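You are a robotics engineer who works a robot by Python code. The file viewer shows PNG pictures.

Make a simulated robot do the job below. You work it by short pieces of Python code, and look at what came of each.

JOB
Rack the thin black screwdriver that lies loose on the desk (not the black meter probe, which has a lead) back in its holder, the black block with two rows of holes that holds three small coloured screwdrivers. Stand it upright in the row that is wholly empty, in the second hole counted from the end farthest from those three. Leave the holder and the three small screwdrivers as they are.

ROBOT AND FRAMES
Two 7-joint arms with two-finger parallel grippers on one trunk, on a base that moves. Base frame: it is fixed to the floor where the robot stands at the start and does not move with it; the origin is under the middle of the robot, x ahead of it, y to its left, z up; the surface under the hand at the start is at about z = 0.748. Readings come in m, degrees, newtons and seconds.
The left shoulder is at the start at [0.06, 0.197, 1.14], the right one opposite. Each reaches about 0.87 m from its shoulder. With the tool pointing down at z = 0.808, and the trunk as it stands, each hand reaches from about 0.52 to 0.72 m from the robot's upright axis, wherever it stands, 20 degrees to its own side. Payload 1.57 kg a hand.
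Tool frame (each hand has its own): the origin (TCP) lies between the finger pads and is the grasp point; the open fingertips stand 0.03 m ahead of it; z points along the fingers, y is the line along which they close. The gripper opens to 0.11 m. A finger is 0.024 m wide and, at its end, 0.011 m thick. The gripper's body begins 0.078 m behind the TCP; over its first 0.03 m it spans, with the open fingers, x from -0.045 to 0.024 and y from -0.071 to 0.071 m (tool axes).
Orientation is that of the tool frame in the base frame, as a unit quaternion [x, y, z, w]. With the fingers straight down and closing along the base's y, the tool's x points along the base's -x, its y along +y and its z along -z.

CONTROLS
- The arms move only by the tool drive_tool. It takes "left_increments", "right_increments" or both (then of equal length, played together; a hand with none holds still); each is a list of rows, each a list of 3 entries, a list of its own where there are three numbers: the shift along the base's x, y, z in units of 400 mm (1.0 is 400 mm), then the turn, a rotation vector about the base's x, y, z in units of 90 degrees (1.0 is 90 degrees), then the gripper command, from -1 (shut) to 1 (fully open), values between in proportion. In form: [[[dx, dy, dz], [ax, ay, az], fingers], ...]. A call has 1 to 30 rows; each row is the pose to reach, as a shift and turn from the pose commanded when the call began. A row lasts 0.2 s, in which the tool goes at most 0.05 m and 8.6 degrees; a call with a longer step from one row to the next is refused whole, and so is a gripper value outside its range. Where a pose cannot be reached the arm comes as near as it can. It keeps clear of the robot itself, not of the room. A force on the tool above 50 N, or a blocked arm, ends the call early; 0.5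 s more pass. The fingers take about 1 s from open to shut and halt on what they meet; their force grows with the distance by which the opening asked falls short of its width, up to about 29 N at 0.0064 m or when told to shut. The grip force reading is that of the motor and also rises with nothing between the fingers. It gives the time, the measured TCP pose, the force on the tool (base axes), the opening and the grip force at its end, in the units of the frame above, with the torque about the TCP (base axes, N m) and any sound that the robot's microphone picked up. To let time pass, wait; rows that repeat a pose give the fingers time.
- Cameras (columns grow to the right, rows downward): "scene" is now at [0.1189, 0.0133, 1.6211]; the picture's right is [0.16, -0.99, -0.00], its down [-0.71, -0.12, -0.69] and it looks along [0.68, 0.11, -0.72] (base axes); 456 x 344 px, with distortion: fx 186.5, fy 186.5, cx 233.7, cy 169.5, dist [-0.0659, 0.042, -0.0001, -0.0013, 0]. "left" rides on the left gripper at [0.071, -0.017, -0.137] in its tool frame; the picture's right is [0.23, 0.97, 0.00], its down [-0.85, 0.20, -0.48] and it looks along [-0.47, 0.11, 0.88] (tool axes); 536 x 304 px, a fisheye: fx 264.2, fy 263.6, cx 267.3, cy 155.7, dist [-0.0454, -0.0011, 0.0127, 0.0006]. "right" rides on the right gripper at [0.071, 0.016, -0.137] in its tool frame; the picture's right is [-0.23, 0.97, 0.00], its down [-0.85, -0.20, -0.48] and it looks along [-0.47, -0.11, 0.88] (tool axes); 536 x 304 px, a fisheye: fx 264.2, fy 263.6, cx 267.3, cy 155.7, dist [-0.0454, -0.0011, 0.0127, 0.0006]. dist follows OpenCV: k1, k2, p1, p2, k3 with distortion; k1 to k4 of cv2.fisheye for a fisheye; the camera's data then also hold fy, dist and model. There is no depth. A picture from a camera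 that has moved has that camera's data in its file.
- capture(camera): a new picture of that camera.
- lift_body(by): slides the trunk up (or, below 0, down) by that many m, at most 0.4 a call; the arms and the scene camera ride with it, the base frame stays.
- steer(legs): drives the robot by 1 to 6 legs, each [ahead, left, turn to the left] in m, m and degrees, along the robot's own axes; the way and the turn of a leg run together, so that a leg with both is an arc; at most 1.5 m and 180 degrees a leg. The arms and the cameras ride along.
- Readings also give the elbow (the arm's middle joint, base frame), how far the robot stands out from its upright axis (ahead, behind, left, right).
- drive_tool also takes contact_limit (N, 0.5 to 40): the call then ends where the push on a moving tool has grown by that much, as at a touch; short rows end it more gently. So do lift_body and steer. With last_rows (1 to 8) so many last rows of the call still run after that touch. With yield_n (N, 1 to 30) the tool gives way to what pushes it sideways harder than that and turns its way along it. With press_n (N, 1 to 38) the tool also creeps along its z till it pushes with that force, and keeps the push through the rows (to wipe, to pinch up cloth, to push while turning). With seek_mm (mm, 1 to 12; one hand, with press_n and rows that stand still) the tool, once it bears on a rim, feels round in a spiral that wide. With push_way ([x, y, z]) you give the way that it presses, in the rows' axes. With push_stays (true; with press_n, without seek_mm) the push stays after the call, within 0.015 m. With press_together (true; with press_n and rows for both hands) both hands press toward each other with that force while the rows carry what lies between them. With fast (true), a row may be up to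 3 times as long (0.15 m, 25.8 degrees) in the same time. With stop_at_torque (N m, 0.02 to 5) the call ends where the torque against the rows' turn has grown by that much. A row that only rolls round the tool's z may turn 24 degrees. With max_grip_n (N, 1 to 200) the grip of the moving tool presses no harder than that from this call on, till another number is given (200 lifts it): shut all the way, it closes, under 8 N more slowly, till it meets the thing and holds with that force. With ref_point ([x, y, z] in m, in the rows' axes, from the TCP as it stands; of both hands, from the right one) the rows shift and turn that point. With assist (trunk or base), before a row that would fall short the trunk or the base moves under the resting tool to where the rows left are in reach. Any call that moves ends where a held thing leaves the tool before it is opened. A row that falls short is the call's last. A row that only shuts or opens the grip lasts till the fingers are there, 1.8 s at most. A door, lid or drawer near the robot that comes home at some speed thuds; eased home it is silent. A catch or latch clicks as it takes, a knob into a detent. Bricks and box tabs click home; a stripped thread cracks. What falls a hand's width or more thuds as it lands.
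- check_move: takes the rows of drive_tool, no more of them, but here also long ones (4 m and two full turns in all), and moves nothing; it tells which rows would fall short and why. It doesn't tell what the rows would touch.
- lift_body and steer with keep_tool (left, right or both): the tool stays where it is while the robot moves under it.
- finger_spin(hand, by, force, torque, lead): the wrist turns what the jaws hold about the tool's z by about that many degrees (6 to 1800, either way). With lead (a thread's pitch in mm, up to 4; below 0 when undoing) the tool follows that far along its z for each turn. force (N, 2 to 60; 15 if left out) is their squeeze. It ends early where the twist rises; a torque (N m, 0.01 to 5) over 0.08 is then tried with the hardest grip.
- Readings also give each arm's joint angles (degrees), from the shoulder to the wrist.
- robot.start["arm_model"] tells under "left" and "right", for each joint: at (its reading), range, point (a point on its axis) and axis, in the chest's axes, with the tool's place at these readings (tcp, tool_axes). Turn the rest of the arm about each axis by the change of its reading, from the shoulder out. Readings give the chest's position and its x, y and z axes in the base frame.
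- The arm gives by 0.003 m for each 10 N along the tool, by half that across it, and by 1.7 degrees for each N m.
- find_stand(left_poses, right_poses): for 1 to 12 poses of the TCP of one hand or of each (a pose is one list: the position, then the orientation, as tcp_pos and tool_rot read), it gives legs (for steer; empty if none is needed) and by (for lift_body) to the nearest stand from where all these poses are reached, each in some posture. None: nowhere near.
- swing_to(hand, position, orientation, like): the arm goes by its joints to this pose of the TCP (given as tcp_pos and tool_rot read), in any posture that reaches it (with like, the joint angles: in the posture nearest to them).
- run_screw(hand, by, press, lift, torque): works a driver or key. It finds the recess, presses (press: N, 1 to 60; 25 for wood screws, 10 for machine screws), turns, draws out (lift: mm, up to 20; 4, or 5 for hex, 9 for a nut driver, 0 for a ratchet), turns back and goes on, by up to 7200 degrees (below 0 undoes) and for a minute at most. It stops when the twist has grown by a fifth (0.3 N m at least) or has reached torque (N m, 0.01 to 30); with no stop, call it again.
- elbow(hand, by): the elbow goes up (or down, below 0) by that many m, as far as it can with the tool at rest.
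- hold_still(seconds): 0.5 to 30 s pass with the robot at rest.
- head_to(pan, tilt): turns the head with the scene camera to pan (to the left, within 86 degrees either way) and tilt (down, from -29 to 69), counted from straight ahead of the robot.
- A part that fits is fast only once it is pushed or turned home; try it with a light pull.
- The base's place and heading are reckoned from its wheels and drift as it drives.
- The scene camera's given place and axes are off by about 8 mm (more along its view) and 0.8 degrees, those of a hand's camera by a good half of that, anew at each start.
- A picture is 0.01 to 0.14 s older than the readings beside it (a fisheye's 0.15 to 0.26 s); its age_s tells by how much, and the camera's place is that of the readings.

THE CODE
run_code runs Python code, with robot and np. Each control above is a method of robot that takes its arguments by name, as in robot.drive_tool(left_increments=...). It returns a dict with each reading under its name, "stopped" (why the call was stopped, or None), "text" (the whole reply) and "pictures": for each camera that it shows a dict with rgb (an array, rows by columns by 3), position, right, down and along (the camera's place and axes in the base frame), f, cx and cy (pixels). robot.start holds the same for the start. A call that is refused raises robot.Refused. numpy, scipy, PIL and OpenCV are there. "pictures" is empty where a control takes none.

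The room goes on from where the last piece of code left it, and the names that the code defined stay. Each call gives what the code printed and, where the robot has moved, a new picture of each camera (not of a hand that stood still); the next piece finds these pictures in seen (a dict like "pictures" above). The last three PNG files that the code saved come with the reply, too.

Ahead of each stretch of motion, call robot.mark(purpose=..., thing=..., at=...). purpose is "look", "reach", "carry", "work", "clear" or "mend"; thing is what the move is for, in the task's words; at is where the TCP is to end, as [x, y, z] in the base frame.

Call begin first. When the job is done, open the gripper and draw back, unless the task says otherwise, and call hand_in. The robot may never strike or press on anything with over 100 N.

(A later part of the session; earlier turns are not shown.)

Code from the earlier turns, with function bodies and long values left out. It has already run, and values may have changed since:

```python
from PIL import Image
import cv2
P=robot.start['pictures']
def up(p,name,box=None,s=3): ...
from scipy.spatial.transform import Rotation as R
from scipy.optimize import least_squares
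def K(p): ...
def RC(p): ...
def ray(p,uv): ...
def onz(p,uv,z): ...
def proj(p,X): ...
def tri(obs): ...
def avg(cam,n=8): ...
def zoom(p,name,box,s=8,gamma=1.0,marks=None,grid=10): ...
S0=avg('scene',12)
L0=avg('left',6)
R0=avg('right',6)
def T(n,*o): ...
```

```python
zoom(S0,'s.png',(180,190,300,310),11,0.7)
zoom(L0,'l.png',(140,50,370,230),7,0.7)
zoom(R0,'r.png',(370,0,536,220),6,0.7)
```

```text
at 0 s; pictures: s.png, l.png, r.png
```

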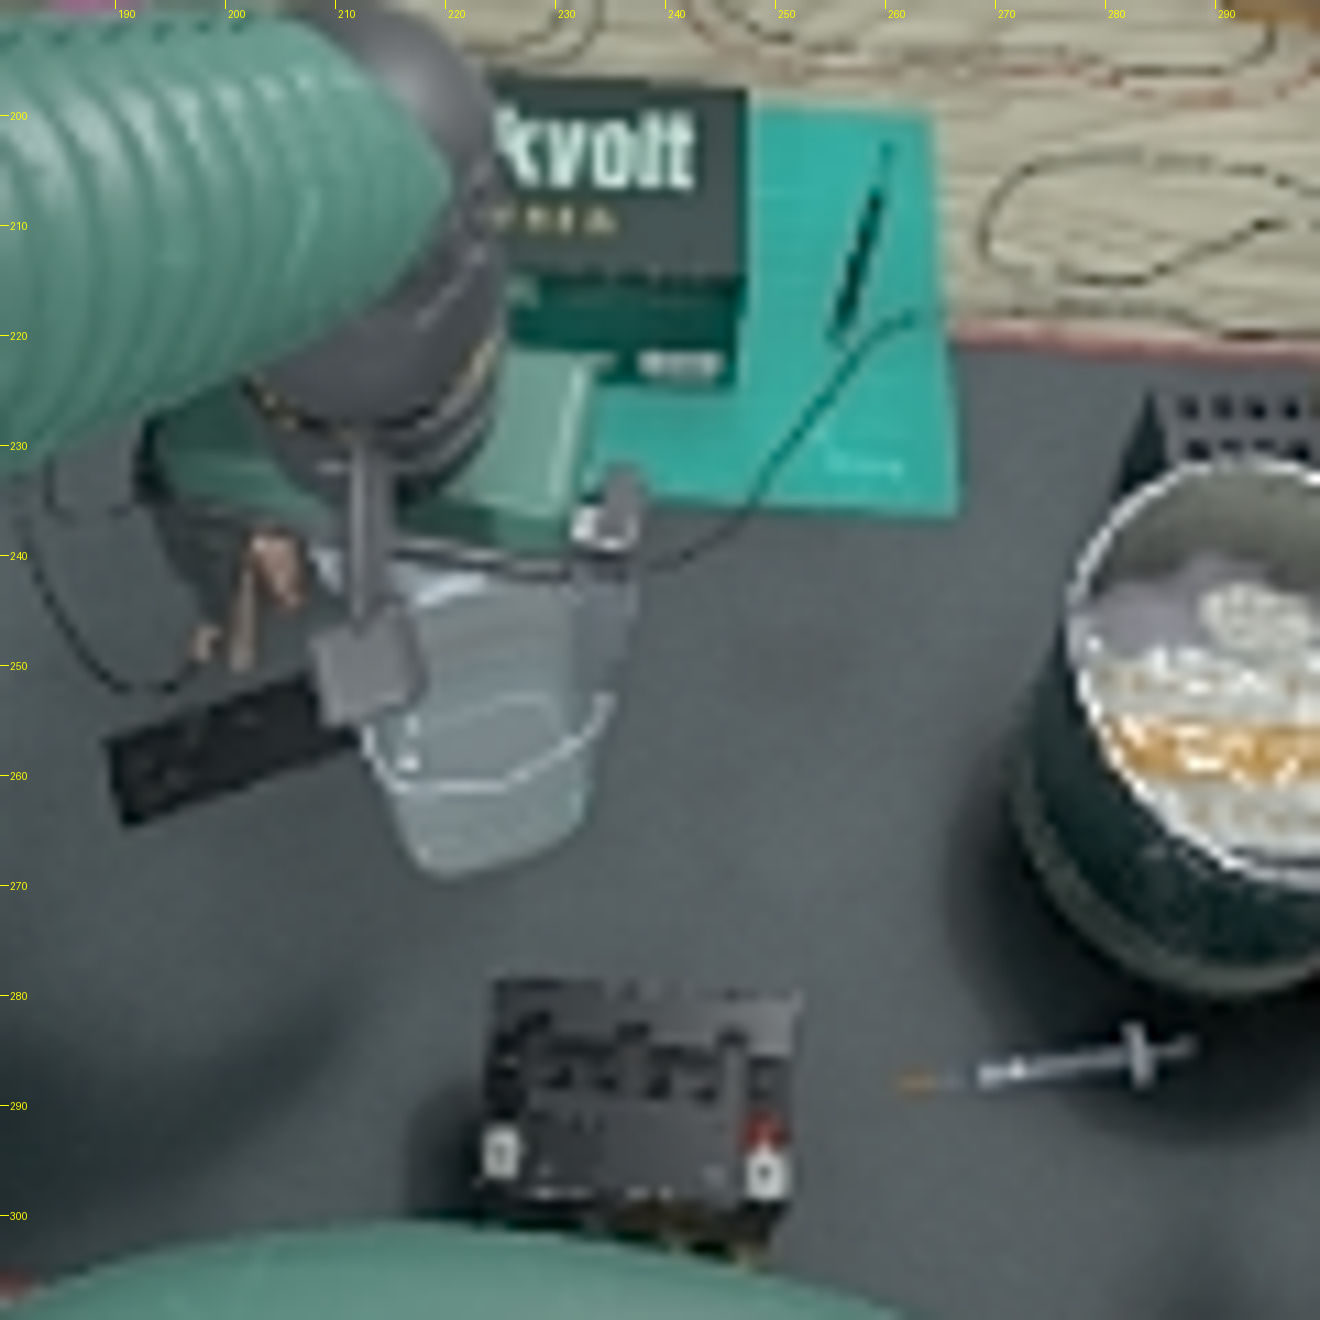

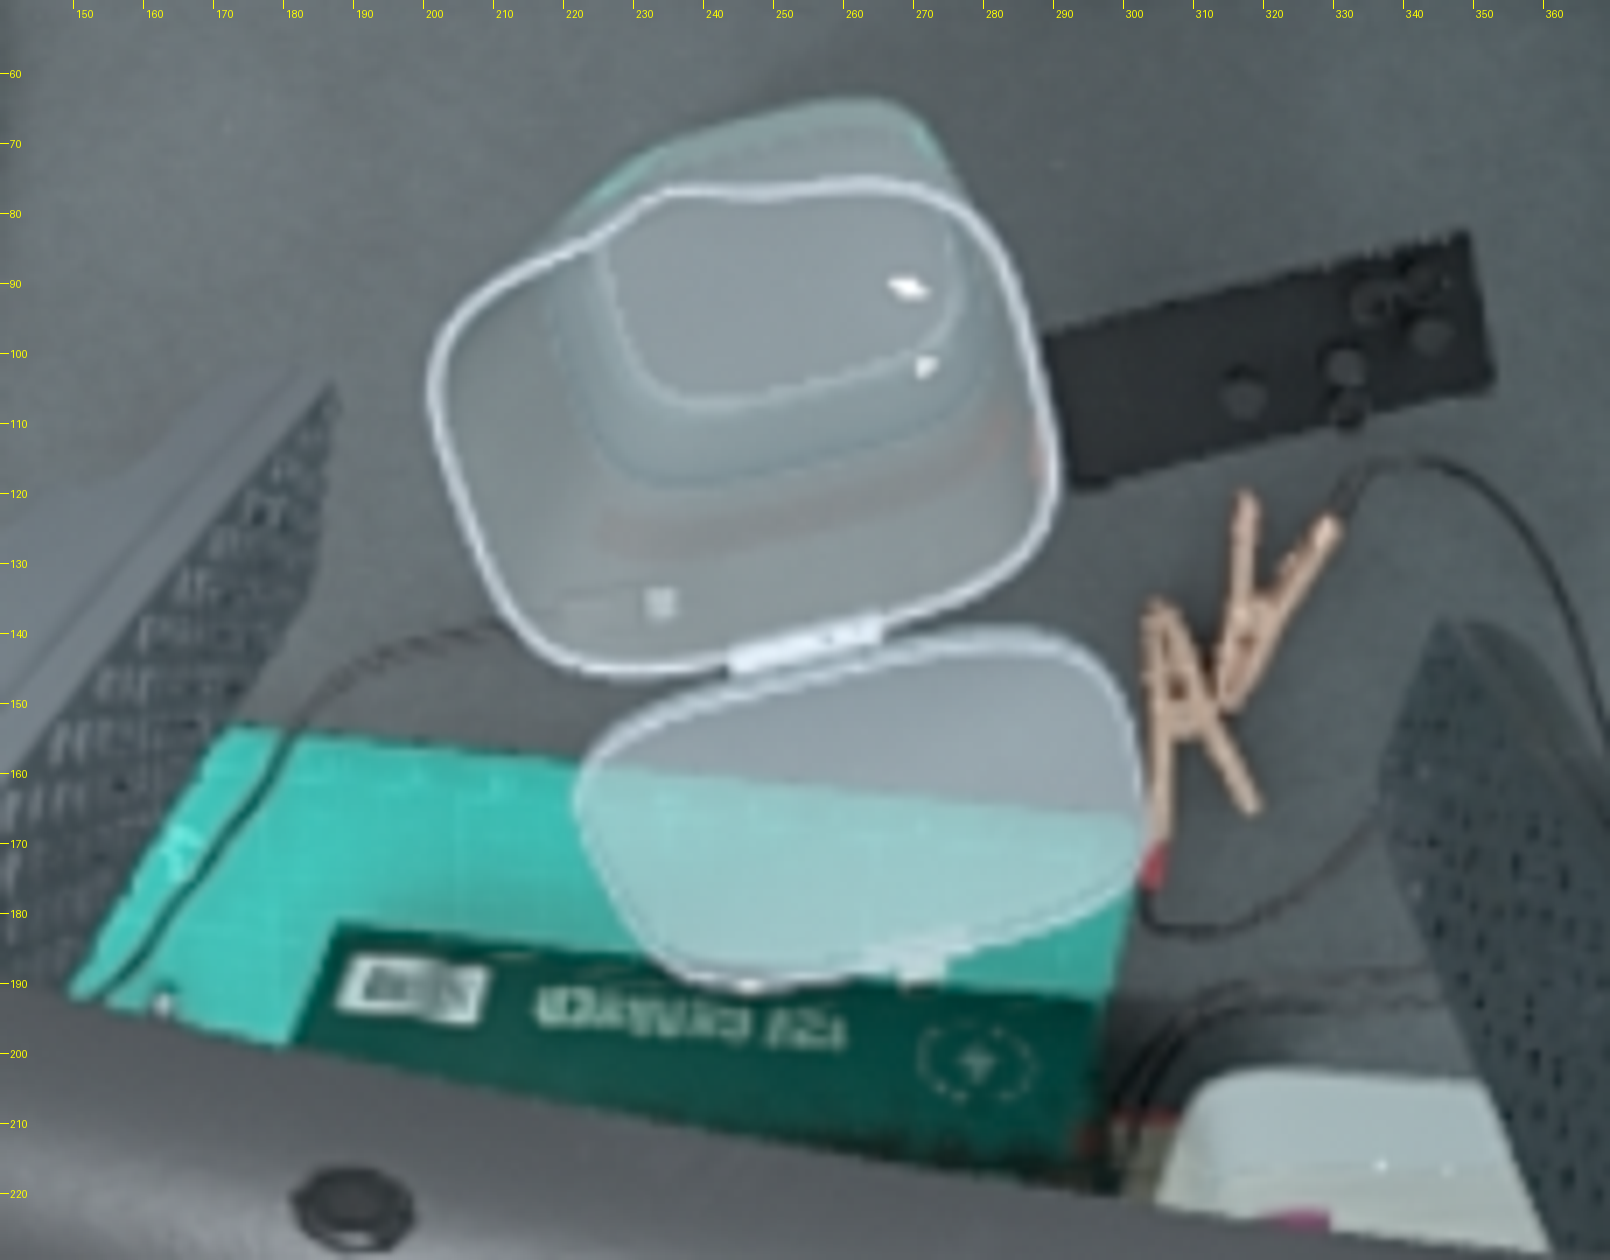

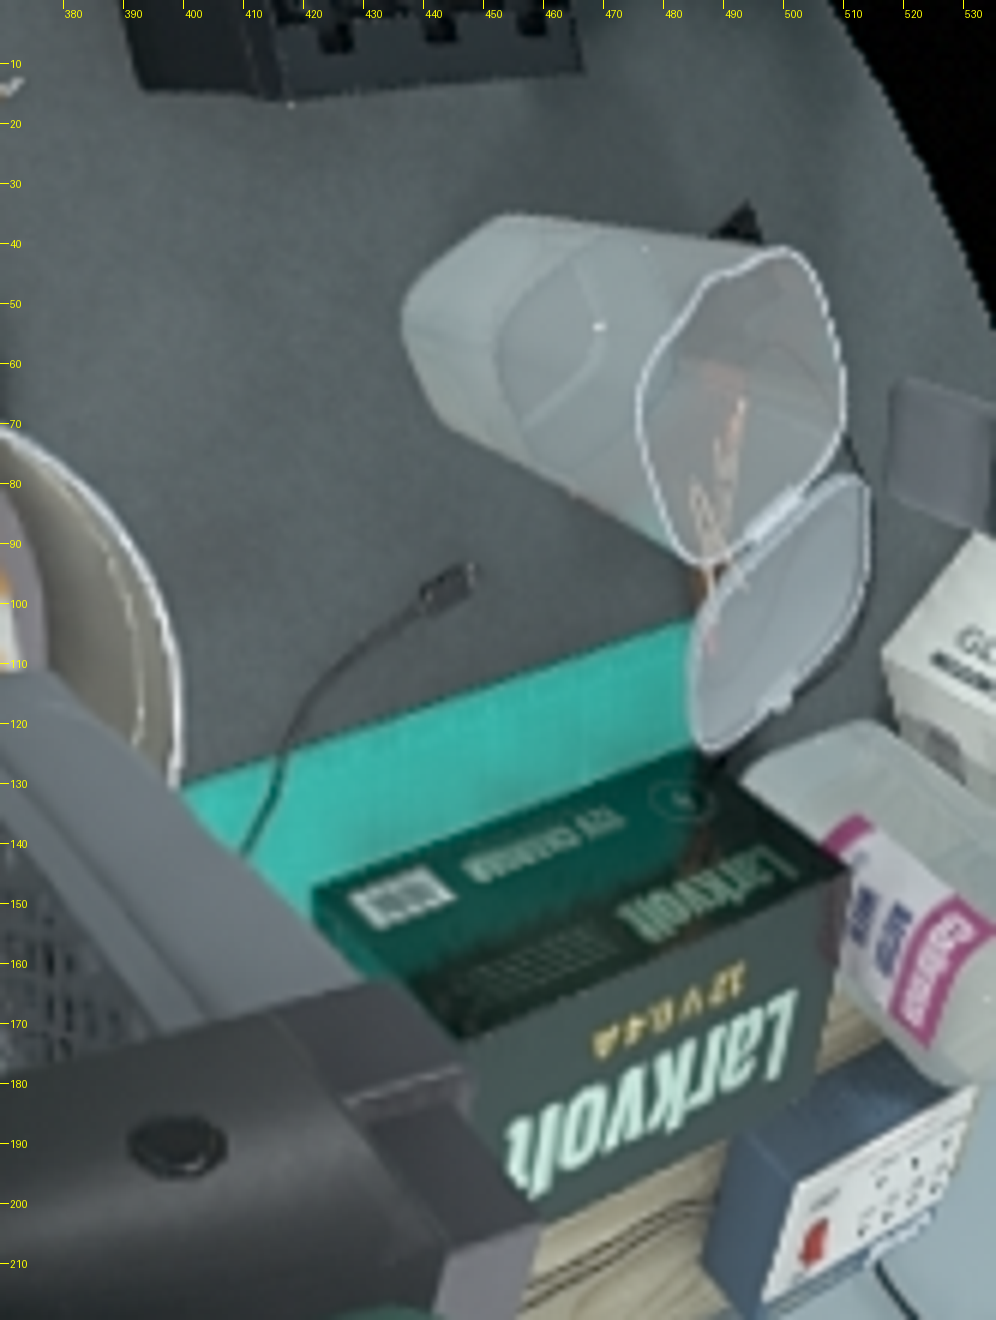

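```python
S0['cam']='S';L0['cam']='L';R0['cam']='R'
def corr(p,c):
    q=dict(p); M=RC(p); u,_,vt=np.linalg.svd(M); M=u@vt
    q['position']=np.array(p['position'])+M@c[:3]; M2=M@R.from_rotvec(c[3:6]).as_matrix()
    q['right'],q['down'],q['along']=M2.T; return q
OBS={
'hingeR':[(L0,(244,144.5)),(R0,(493.7,88.3)),(S0,(223,242.3))],
'hingeL':[(L0,(265,139.3)),(R0,(502.8,81.7))],
'lidtab':[(L0,(271.5,190)),(R0,(500.3,117))],
'spout':[(L0,(234,77)),(R0,(487,46)),(S0,(226.3,260.5))],
'boxb':[(S0,(246.3,225)),(L0,(187.5,181.2)),(R0,(421.3,147.3))],
'barcode':[(S0,(241.3,222.4)),(L0,(198.6,190.8)),(R0,(436.4,149))],
'logo':[(L0,(279,201.2)),(R0,(483,132.5))],
'boxt':[(S0,(247.5,214.6)),(R0,(446.3,173))],
'syr':[(S0,(262.8,287.8)),(L0,(147,19)),(R0,(366,16.5))],
'flange':[(S0,(283,285.5)),(L0,(101,30.7)),(R0,(320.7,36))],
'peg':[(S0,(201.3,250)),(L0,(317.5,120.3))],
'rem1':[(S0,(190.7,264.8)),(L0,(349.3,82.4)),(R0,(494,33))],
'rem2':[(S0,(188.8,256.7)),(L0,(353,105.3))],
'n1':[(S0,(288.2,230.5)),(L0,(71.8,164.6))],
'n2':[(S0,(291.2,230.5)),(L0,(66.4,163.9))],
'f1':[(S0,(287.5,226.6)),(L0,(74.6,174.4))],
'f4':[(S0,(296.8,226.7)),(L0,(58.6,172.3))],
'n7':[(S0,(306.8,230.8)),(R0,(293.5,190.2))],
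'n5':[(S0,(300.8,230.7)),(R0,(310.5,184.8))],
'ytop':[(S0,(303,221)),(L0,(36.5,187.3))],
'butt':[(S0,(255.4,220.5)),(L0,(162.8,192.6))],
}
ZP={'boxb':0.751,'syr':0.752,'butt':0.755}
def bundle(OBS,ZP,same=[('n1','n2','f1','f4','n7','n5')],zs=0.003):
    names=list(OBS); X0=np.array([tri(OBS[n])[0] for n in names])
    ci={'S':0,'L':1,'R':2}
    sig=np.array([[.005,.005,.008]+[.009]*3,[.003]*3+[.005]*3,[.003]*3+[.005]*3])
    def f(v):
        c=v[:18].reshape(3,6);X=v[18:].reshape(-1,3);r=[(c/sig).ravel()];cache={}
        for n,x in zip(names,X):
            for p,uv in OBS[n]:
                if id(p) not in cache: cache[id(p)]=corr(p,c[ci[p['cam']]])
                r.append((proj(cache[id(p)],x)-uv)/0.5)
            if n in ZP: r.append([(x[2]-ZP[n])/zs])
        for g in same:
            z=np.array([X[names.index(n),2] for n in g]); r.append((z-z.mean())/0.0003)
        return np.concatenate(r)
    s=least_squares(f,np.r_[np.zeros(18),X0.ravel()],loss='soft_l1',x_scale=0.01)
    c=s.x[:18].reshape(3,6);X=dict(zip(names,s.x[18:].reshape(-1,3)))
    print(c)
    for n in names: print(n,X[n],[(proj(corr(p,c[ci[p['cam']]]),X[n])-uv).round(1).tolist() for p,uv in OBS[n]])
    return dict(zip('SLR',c)),X
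C,X=bundle(OBS,ZP)
Sc=corr(S0,C['S']);Lc=corr(L0,C['L']);Rc=corr(R0,C['R'])
print(onz(Sc,[(255.4,220.5),(259.2,207),(260.3,202.5),(258,220.5),(260,219),(262,218.5)],0.755))
for z in [0.9,0.91,0.92]:
    print(z,onz(Sc,[(277,245),(293,231.5),(313,245),(298,270)],z)[:,:2].round(3).tolist())
    print('  ',onz(Rc,[(279,125),(333,182),(399,122),(340,65)],z)[:,:2].round(3).tolist())
    print('  ',onz(Lc,[(65,130),(45,167),(1,105),(25,60)],z)[:,:2].round(3).tolist())
```

```text
[[ 0.0011 -0.0006 -0.003   0.0009  0.0075 -0.0092]
 [ 0.001  -0.0027  0.0013  0.003   0.0031  0.0042]
 [ 0.0001  0.0018  0.0001 -0.002  -0.0002  0.0001]]
hingeR [0.4195 0.096  0.8698] [[0.1, -0.3], [0.1, 0.4], [0.3, -0.2]]
hingeL [0.4074 0.1165 0.8733] [[-0.0, 0.2], [-0.1, -0.4]]
lidtab [0.4824 0.142  0.8551] [[0.0, -0.0], [0.0, 0.0]]
spout [0.3482 0.072  0.8734] [[-0.1, 0.0], [-0.0, -0.0], [-0.5, 0.1]]
boxb [0.572  0.0125 0.7513] [[-0.1, 0.2], [-0.0, 0.1], [-0.1, -0.0]]
barcode [0.5695 0.038  0.7746] [[0.0, 0.2], [0.0, 0.0], [-0.0, 0.0]]
logo [0.554  0.1734 0.7812] [[-0.0, 0.1], [-0.0, -0.1]]
boxt [0.5722 0.013  0.8521] [[-0.1, 0.3], [-0.0, 0.1]]
syr [ 0.3052 -0.0864  0.7515] [[-0.4, -0.1], [-0.1, -0.3], [-0.0, 0.2]]
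flange [ 0.3275 -0.1698  0.7539] [[-0.0, -0.4], [0.0, 0.1], [-0.1, -0.2]]
peg [0.42   0.2068 0.7278] [[0.0, 0.2], [0.0, 0.1]]
rem1 [0.3413 0.2299 0.7513] [[-0.1, 0.2], [-0.0, 0.1], [0.0, -0.0]]
rem2 [0.3762 0.2514 0.7423] [[0.0, 0.1], [0.0, 0.0]]
n1 [ 0.5324 -0.1786  0.8364] [[0.0, -0.1], [0.0, -0.0]]
n2 [ 0.5344 -0.1921  0.8364] [[0.0, -0.0], [0.0, -0.0]]
f1 [ 0.5512 -0.1761  0.8364] [[0.1, -0.1], [0.0, -0.0]]
f4 [ 0.5582 -0.2183  0.8364] [[-0.0, -0.2], [-0.0, -0.1]]
n7 [ 0.5437 -0.2638  0.8364] [[0.3, 0.0], [0.1, 0.0]]
n5 [ 0.5399 -0.2359  0.8364] [[0.1, 0.0], [0.0, 0.0]]
ytop [ 0.5584 -0.2319  0.8899] [[0.1, 0.2], [0.0, 0.1]]
butt [ 0.6063 -0.033   0.7563] [[0.4, -0.5], [0.1, -0.2]]
[[ 0.6038 -0.0314  0.755 ]
 [ 0.6885 -0.0449  0.755 ]
 [ 0.7187 -0.0489  0.755 ]
 [ 0.606  -0.0447  0.755 ]
 [ 0.6163 -0.0543  0.755 ]
 [ 0.6209 -0.0644  0.755 ]]
0.9 [[0.43, -0.117], [0.497, -0.183], [0.452, -0.259], [0.349, -0.194]]
   [[0.405, -0.261], [0.497, -0.209], [0.431, -0.115], [0.351, -0.182]]
   [[0.432, -0.123], [0.499, -0.18], [0.416, -0.27], [0.349, -0.195]]
0.91 [[0.425, -0.116], [0.492, -0.18], [0.447, -0.255], [0.346, -0.191]]
   [[0.401, -0.26], [0.489, -0.211], [0.426, -0.12], [0.349, -0.185]]
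   [[0.426, -0.114], [0.49, -0.168], [0.411, -0.254], [0.346, -0.183]]
0.92 [[0.421, -0.114], [0.487, -0.177], [0.443, -0.252], [0.343, -0.188]]
   [[0.397, -0.26], [0.482, -0.212], [0.421, -0.125], [0.347, -0.187]]
   [[0.419, -0.104], [0.481, -0.156], [0.406, -0.238], [0.344, -0.17]]
at 0 s; pictures: none, as the robot has not moved
```

```python
print('jar',tri([(Sc,(327.0,226.5)),(Lc,(24.8,165.5))]))
print('box far',onz(Sc,(247.5,197.5),0.852))
def Rz(a): return R.from_euler('z',a,degrees=True)
RD=R.from_quat([0,1,0,0])
cmd={'right':[np.array(robot.start['right_tcp_pos']),R.from_quat(robot.start['right_tool_rot']),1.0],
     'left':[np.array(robot.start['left_tcp_pos']),R.from_quat(robot.start['left_tool_rot']),1.0]}
from scipy.interpolate import PchipInterpolator, CubicSpline
from scipy.spatial.transform import RotationSpline
def G(w): return w/0.055-1
def plan(hand,wps,step=0.035,astep=6.5,n=None):
    p0,r0,g0=cmd[hand]
    Ps=[p0]+[np.array(w[0],float) for w in wps]; Rs=[r0]+[w[1] for w in wps]; Gs=[g0]+[w[2] for w in wps]
    d=[max(np.linalg.norm(Ps[i+1]-Ps[i])/step,np.degrees((Rs[i+1]*Rs[i].inv()).magnitude())/astep,0.3) for i in range(len(wps))]
    t=np.r_[0,np.cumsum(d)]
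    if n is None: n=int(np.ceil(t[-1]))+1
    v=np.ones(n)
    if n>=3: v[0]=v[-1]=0.5
    s=np.cumsum(v)/v.sum()*t[-1]
    if len(wps)==1:
        u=s/t[-1]; PP=p0+np.outer(u,Ps[1]-p0); RV=np.outer(u,(Rs[1]*r0.inv()).as_rotvec())
    else:
        PP=PchipInterpolator(t,np.array(Ps))(s); RV=PchipInterpolator(t,np.array([(r*r0.inv()).as_rotvec() for r in Rs]))(s)
    GG=np.interp(s,t,Gs)
    return [[((p-p0)/0.4).tolist(),(rv/(np.pi/2)).tolist(),float(np.clip(g,-1,1))] for p,rv,g in zip(PP,RV,GG)]
def show(o,hand='right'):
    print('t',o['time_s'],'stopped',o['stopped'])
    for k in ['tcp_pos','tool_rot','force','torque','gripper_width','grip_force','joint angles','elbow']: print(' ',k,o.get(hand+'_'+k))
    print('  chest',o.get('chest position'),o.get('robot x, y, heading'),[ (k,v) for k,v in o.items() if 'sound' in k or 'heard' in k])
def go(hand,wps,step=0.035,astep=6.5,n=None,**kw):
    rows=plan(hand,wps,step,astep,n)
    o=robot.drive_tool(**{hand+'_increments':rows},**kw)
    if o['stopped']: cmd[hand]=[np.array(o[hand+'_tcp_pos']),R.from_quat(o[hand+'_tool_rot']),wps[-1][2]]
    else: cmd[hand]=[np.array(wps[-1][0],float),wps[-1][1],wps[-1][2]]
    show(o,hand); return o
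def Rins(az,th=0):
    z=np.array([np.cos(np.radians(az)),np.sin(np.radians(az)),0]);x=np.array([0,0,1.]);c,s=np.cos(np.radians(th)),np.sin(np.radians(th))
    z,x=c*z-s*x,c*x+s*z
    return R.from_matrix(np.array([x,np.cross(z,x),z]).T)
def rel(hand,p,r,g): return [((np.array(p)-cmd[hand][0])/0.4).tolist(),((r*cmd[hand][1].inv()).as_rotvec()/(np.pi/2)).tolist(),g]
Rg=Rz(-8.6)*RD
rows=[rel('right',*w) for w in [((0.52,-0.16,1.0),Rz(-4)*RD,1),((0.63,-0.036,0.88),Rg,0),((0.63,-0.036,0.782),Rg,0),((0.63,-0.036,0.92),Rg,0),((0.53,-0.217,0.96),Rins(80),0),((0.53,-0.217,0.865),Rins(80),0)]]
print(robot.check_move(right_increments=rows)['text'])
```

```text
jar (array([ 0.6017, -0.3742,  0.8028]), [array([-0.1323, -0.3729]), array([-0.1412, -0.8052])])
box far [0.6709 0.0236 0.852 ]
every row is in reach
at 0 s; pictures: scene
```

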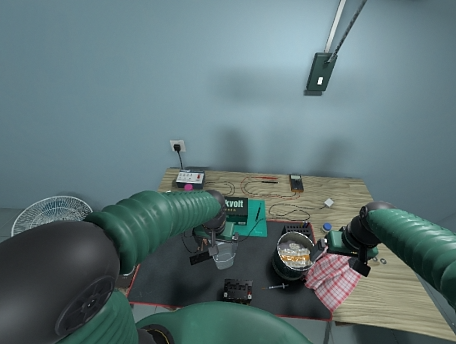

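```python
robot.mark(purpose='reach',thing='thin black screwdriver',at=[0.63,-0.036,0.782])
o=go('right',[((0.52,-0.15,0.99),Rz(-5)*RD,G(0.10))])
O1=o
R1=avg('right',8);R1['cam']='R'
zoom(R1,'r.png',(0,0,536,304),3,0.7,grid=20)
```

```text
t 2.7 stopped None
  tcp_pos [0.5196, -0.1512, 0.9907]
  tool_rot [0.043, 0.999, 0.001, -0.001]
  force [0.2, 0.5, 0.2]
  torque [0.03, 0.01, 0.0]
  gripper_width 0.1
  grip_force 0.1
  joint angles [-2.4, 30.8, 4.4, 95.5, -2.8, 53.8, 12.7]
  elbow [0.2485, -0.1855, 1.3906]
  chest [0.0029, 0.0001, 1.1387] [0.0008, -0.0013, -0.1] []
at 3 s; pictures: scene, right, r.png
```

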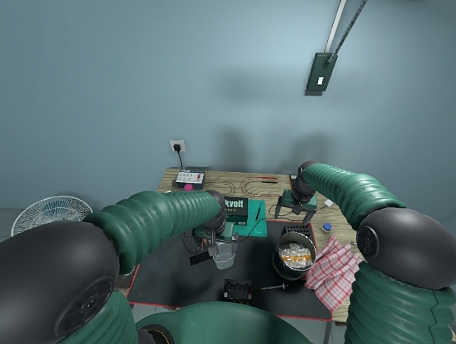

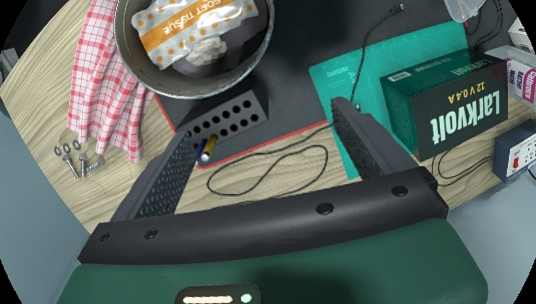

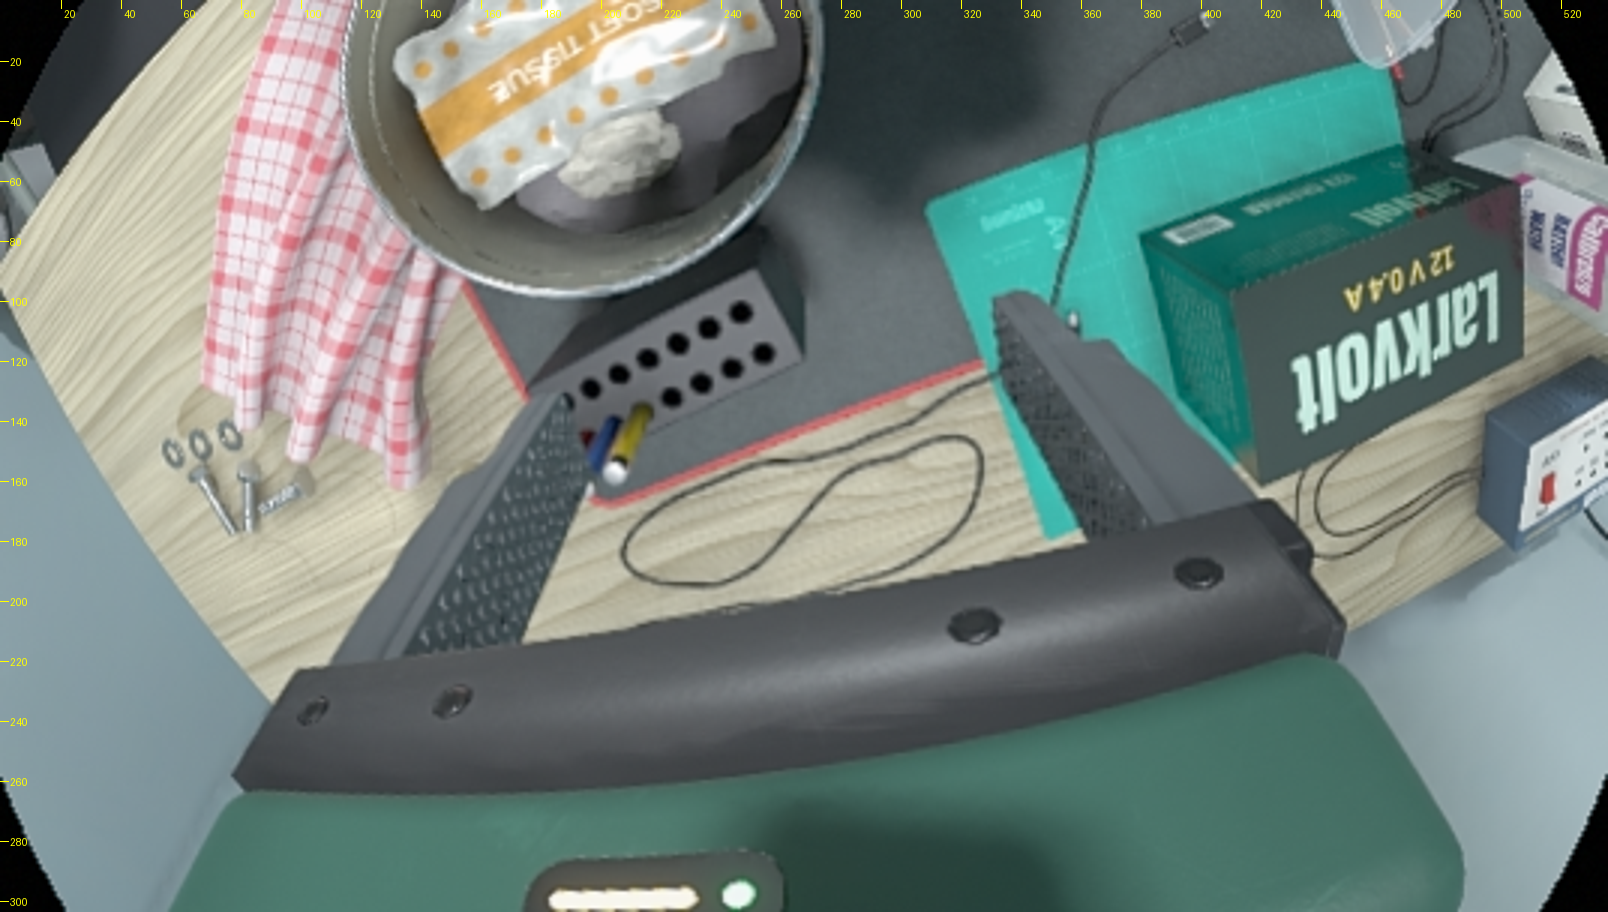

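```python
o=go('right',[((0.622,-0.036,0.885),Rg,G(0.044))])
O2=o
R2=avg('right',8);R2['cam']='R'
L2=avg('left',8);L2['cam']='L'
zoom(R2,'r.png',(0,0,536,304),3,0.7,grid=20)
zoom(L2,'l.png',(0,0,536,304),3,0.7,grid=20)
```

```text
t 4.6 stopped None
  tcp_pos [0.621, -0.0369, 0.8846]
  tool_rot [0.074, 0.997, -0.001, -0.003]
  force [-0.2, -0.2, -0.1]
  torque [0.0, -0.01, 0.02]
  gripper_width 0.0441
  grip_force 0.1
  joint angles [-14.4, 63.4, 3.2, 55.5, -3.3, 61.3, 25.9]
  elbow [0.3442, -0.1204, 1.2476]
  chest [0.0034, 0.0005, 1.1387] [0.0008, -0.0013, -0.1] []
at 5 s; pictures: scene, right, r.png, l.png
```

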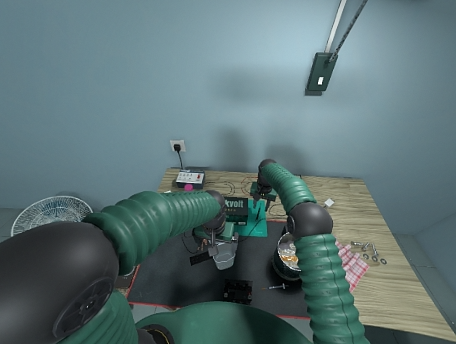

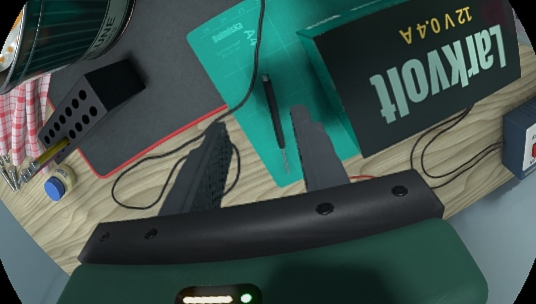

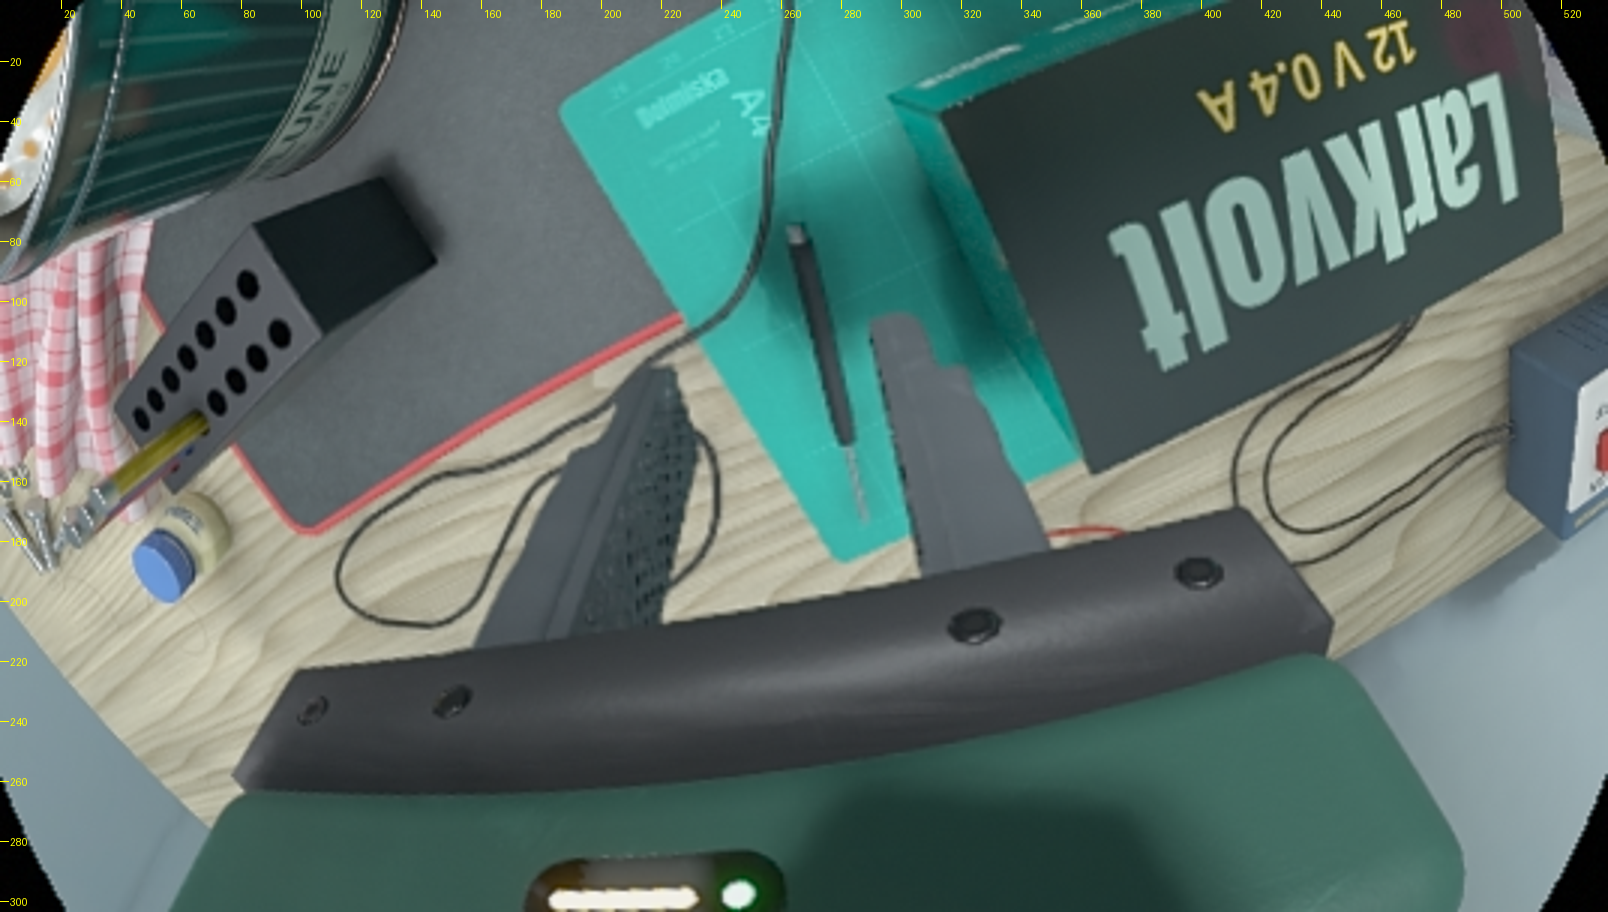

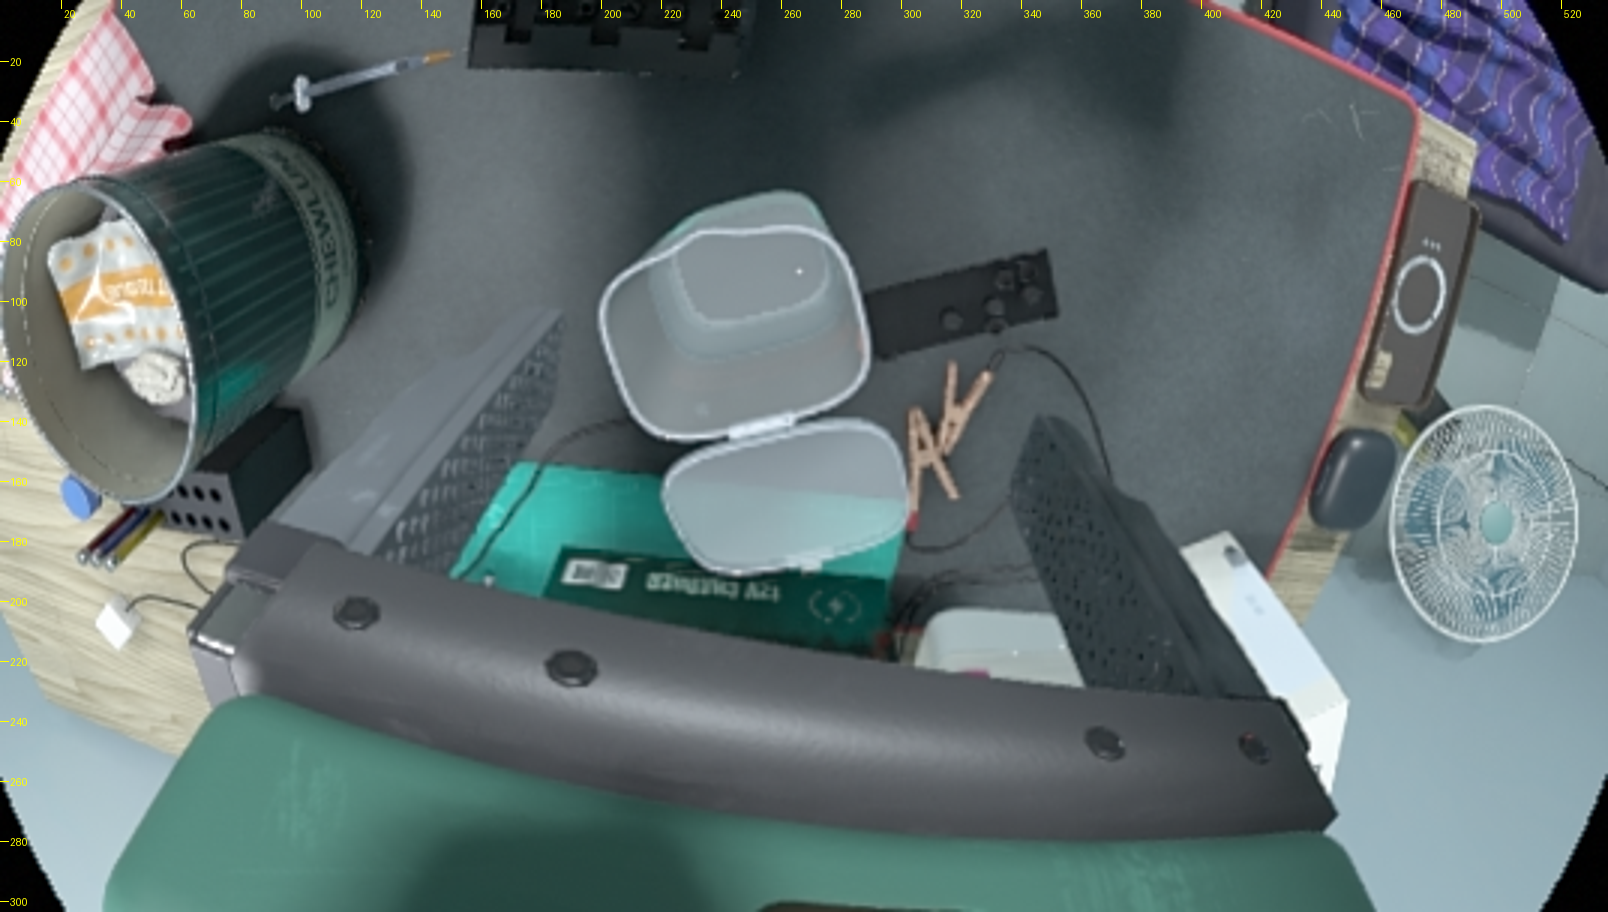

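```python
zoom(R2,'a.png',(170,10,380,200),7,0.7)
zoom(R2,'b.png',(0,40,160,210),8,0.6)
zoom(R1,'c.png',(165,55,435,175),6,0.7)
def blob(p,uv,r=4):
    g=p['flt'].mean(2); u,v=uv
    for it in range(5):
        yy,xx=np.mgrid[int(v)-r-2:int(v)+r+3,int(u)-r-2:int(u)+r+3]
        a=g[yy,xx]; m=np.hypot(xx-u,yy-v)<=r
        lo=a[m].min(); hi=np.percentile(a,70)
        w=np.clip((hi-a)/(hi-lo)-0.3,0,0.5)*m
        u,v=(w*xx).sum()/w.sum(),(w*yy).sum()/w.sum()
    return np.array([u,v])
H1={'n1':(741,312),'n2':(709,328),'n3':(678,343),'n4':(648,358),'n5':(619,374),'n6':(591,388),'f1':(763,353),'f2':(732,368),'f3':(701,383),'f4':(672,397)}
H2={'n1':(247,285),'n2':(226,310),'n3':(205,335),'n4':(187,357),'n5':(171,379),'n6':(156,400),'n7':(142,419),'f1':(280,334),'f2':(257,358),'f3':(236,381),'f4':(217,403)}
H1={k:blob(R1,np.array(v)/3-0.5,5) for k,v in H1.items()}
H2={k:blob(R2,np.array(v)/3-0.5,5) for k,v in H2.items()}
print(H1,H2)
```

```text
{'n1': array([246.4998, 103.7027]), 'n2': array([235.9076, 108.9572]), 'n3': array([225.5911, 114.1076]), 'n4': array([215.5359, 119.1747]), 'n5': array([205.931 , 124.3166]), 'n6': array([196.5298, 129.1446]), 'f1': array([254.048 , 117.4112]), 'f2': array([243.5583, 122.3806]), 'f3': array([233.3278, 127.3432]), 'f4': array([223.4252, 132.0627])} {'n1': array([82.1476, 94.589 ]), 'n2': array([ 74.8337, 103.1135]), 'n3': array([ 67.9986, 111.1929]), 'n4': array([ 61.9187, 118.8918]), 'n5': array([ 56.4709, 126.0991]), 'n6': array([ 51.3809, 132.9306]), 'n7': array([ 46.7811, 139.3208]), 'f1': array([ 92.8235, 110.8513]), 'f2': array([ 85.1848, 118.9503]), 'f3': array([ 78.1821, 126.526 ]), 'f4': array([ 71.8545, 133.7605])}
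at 5 s; pictures: a.png, b.png, c.png
```

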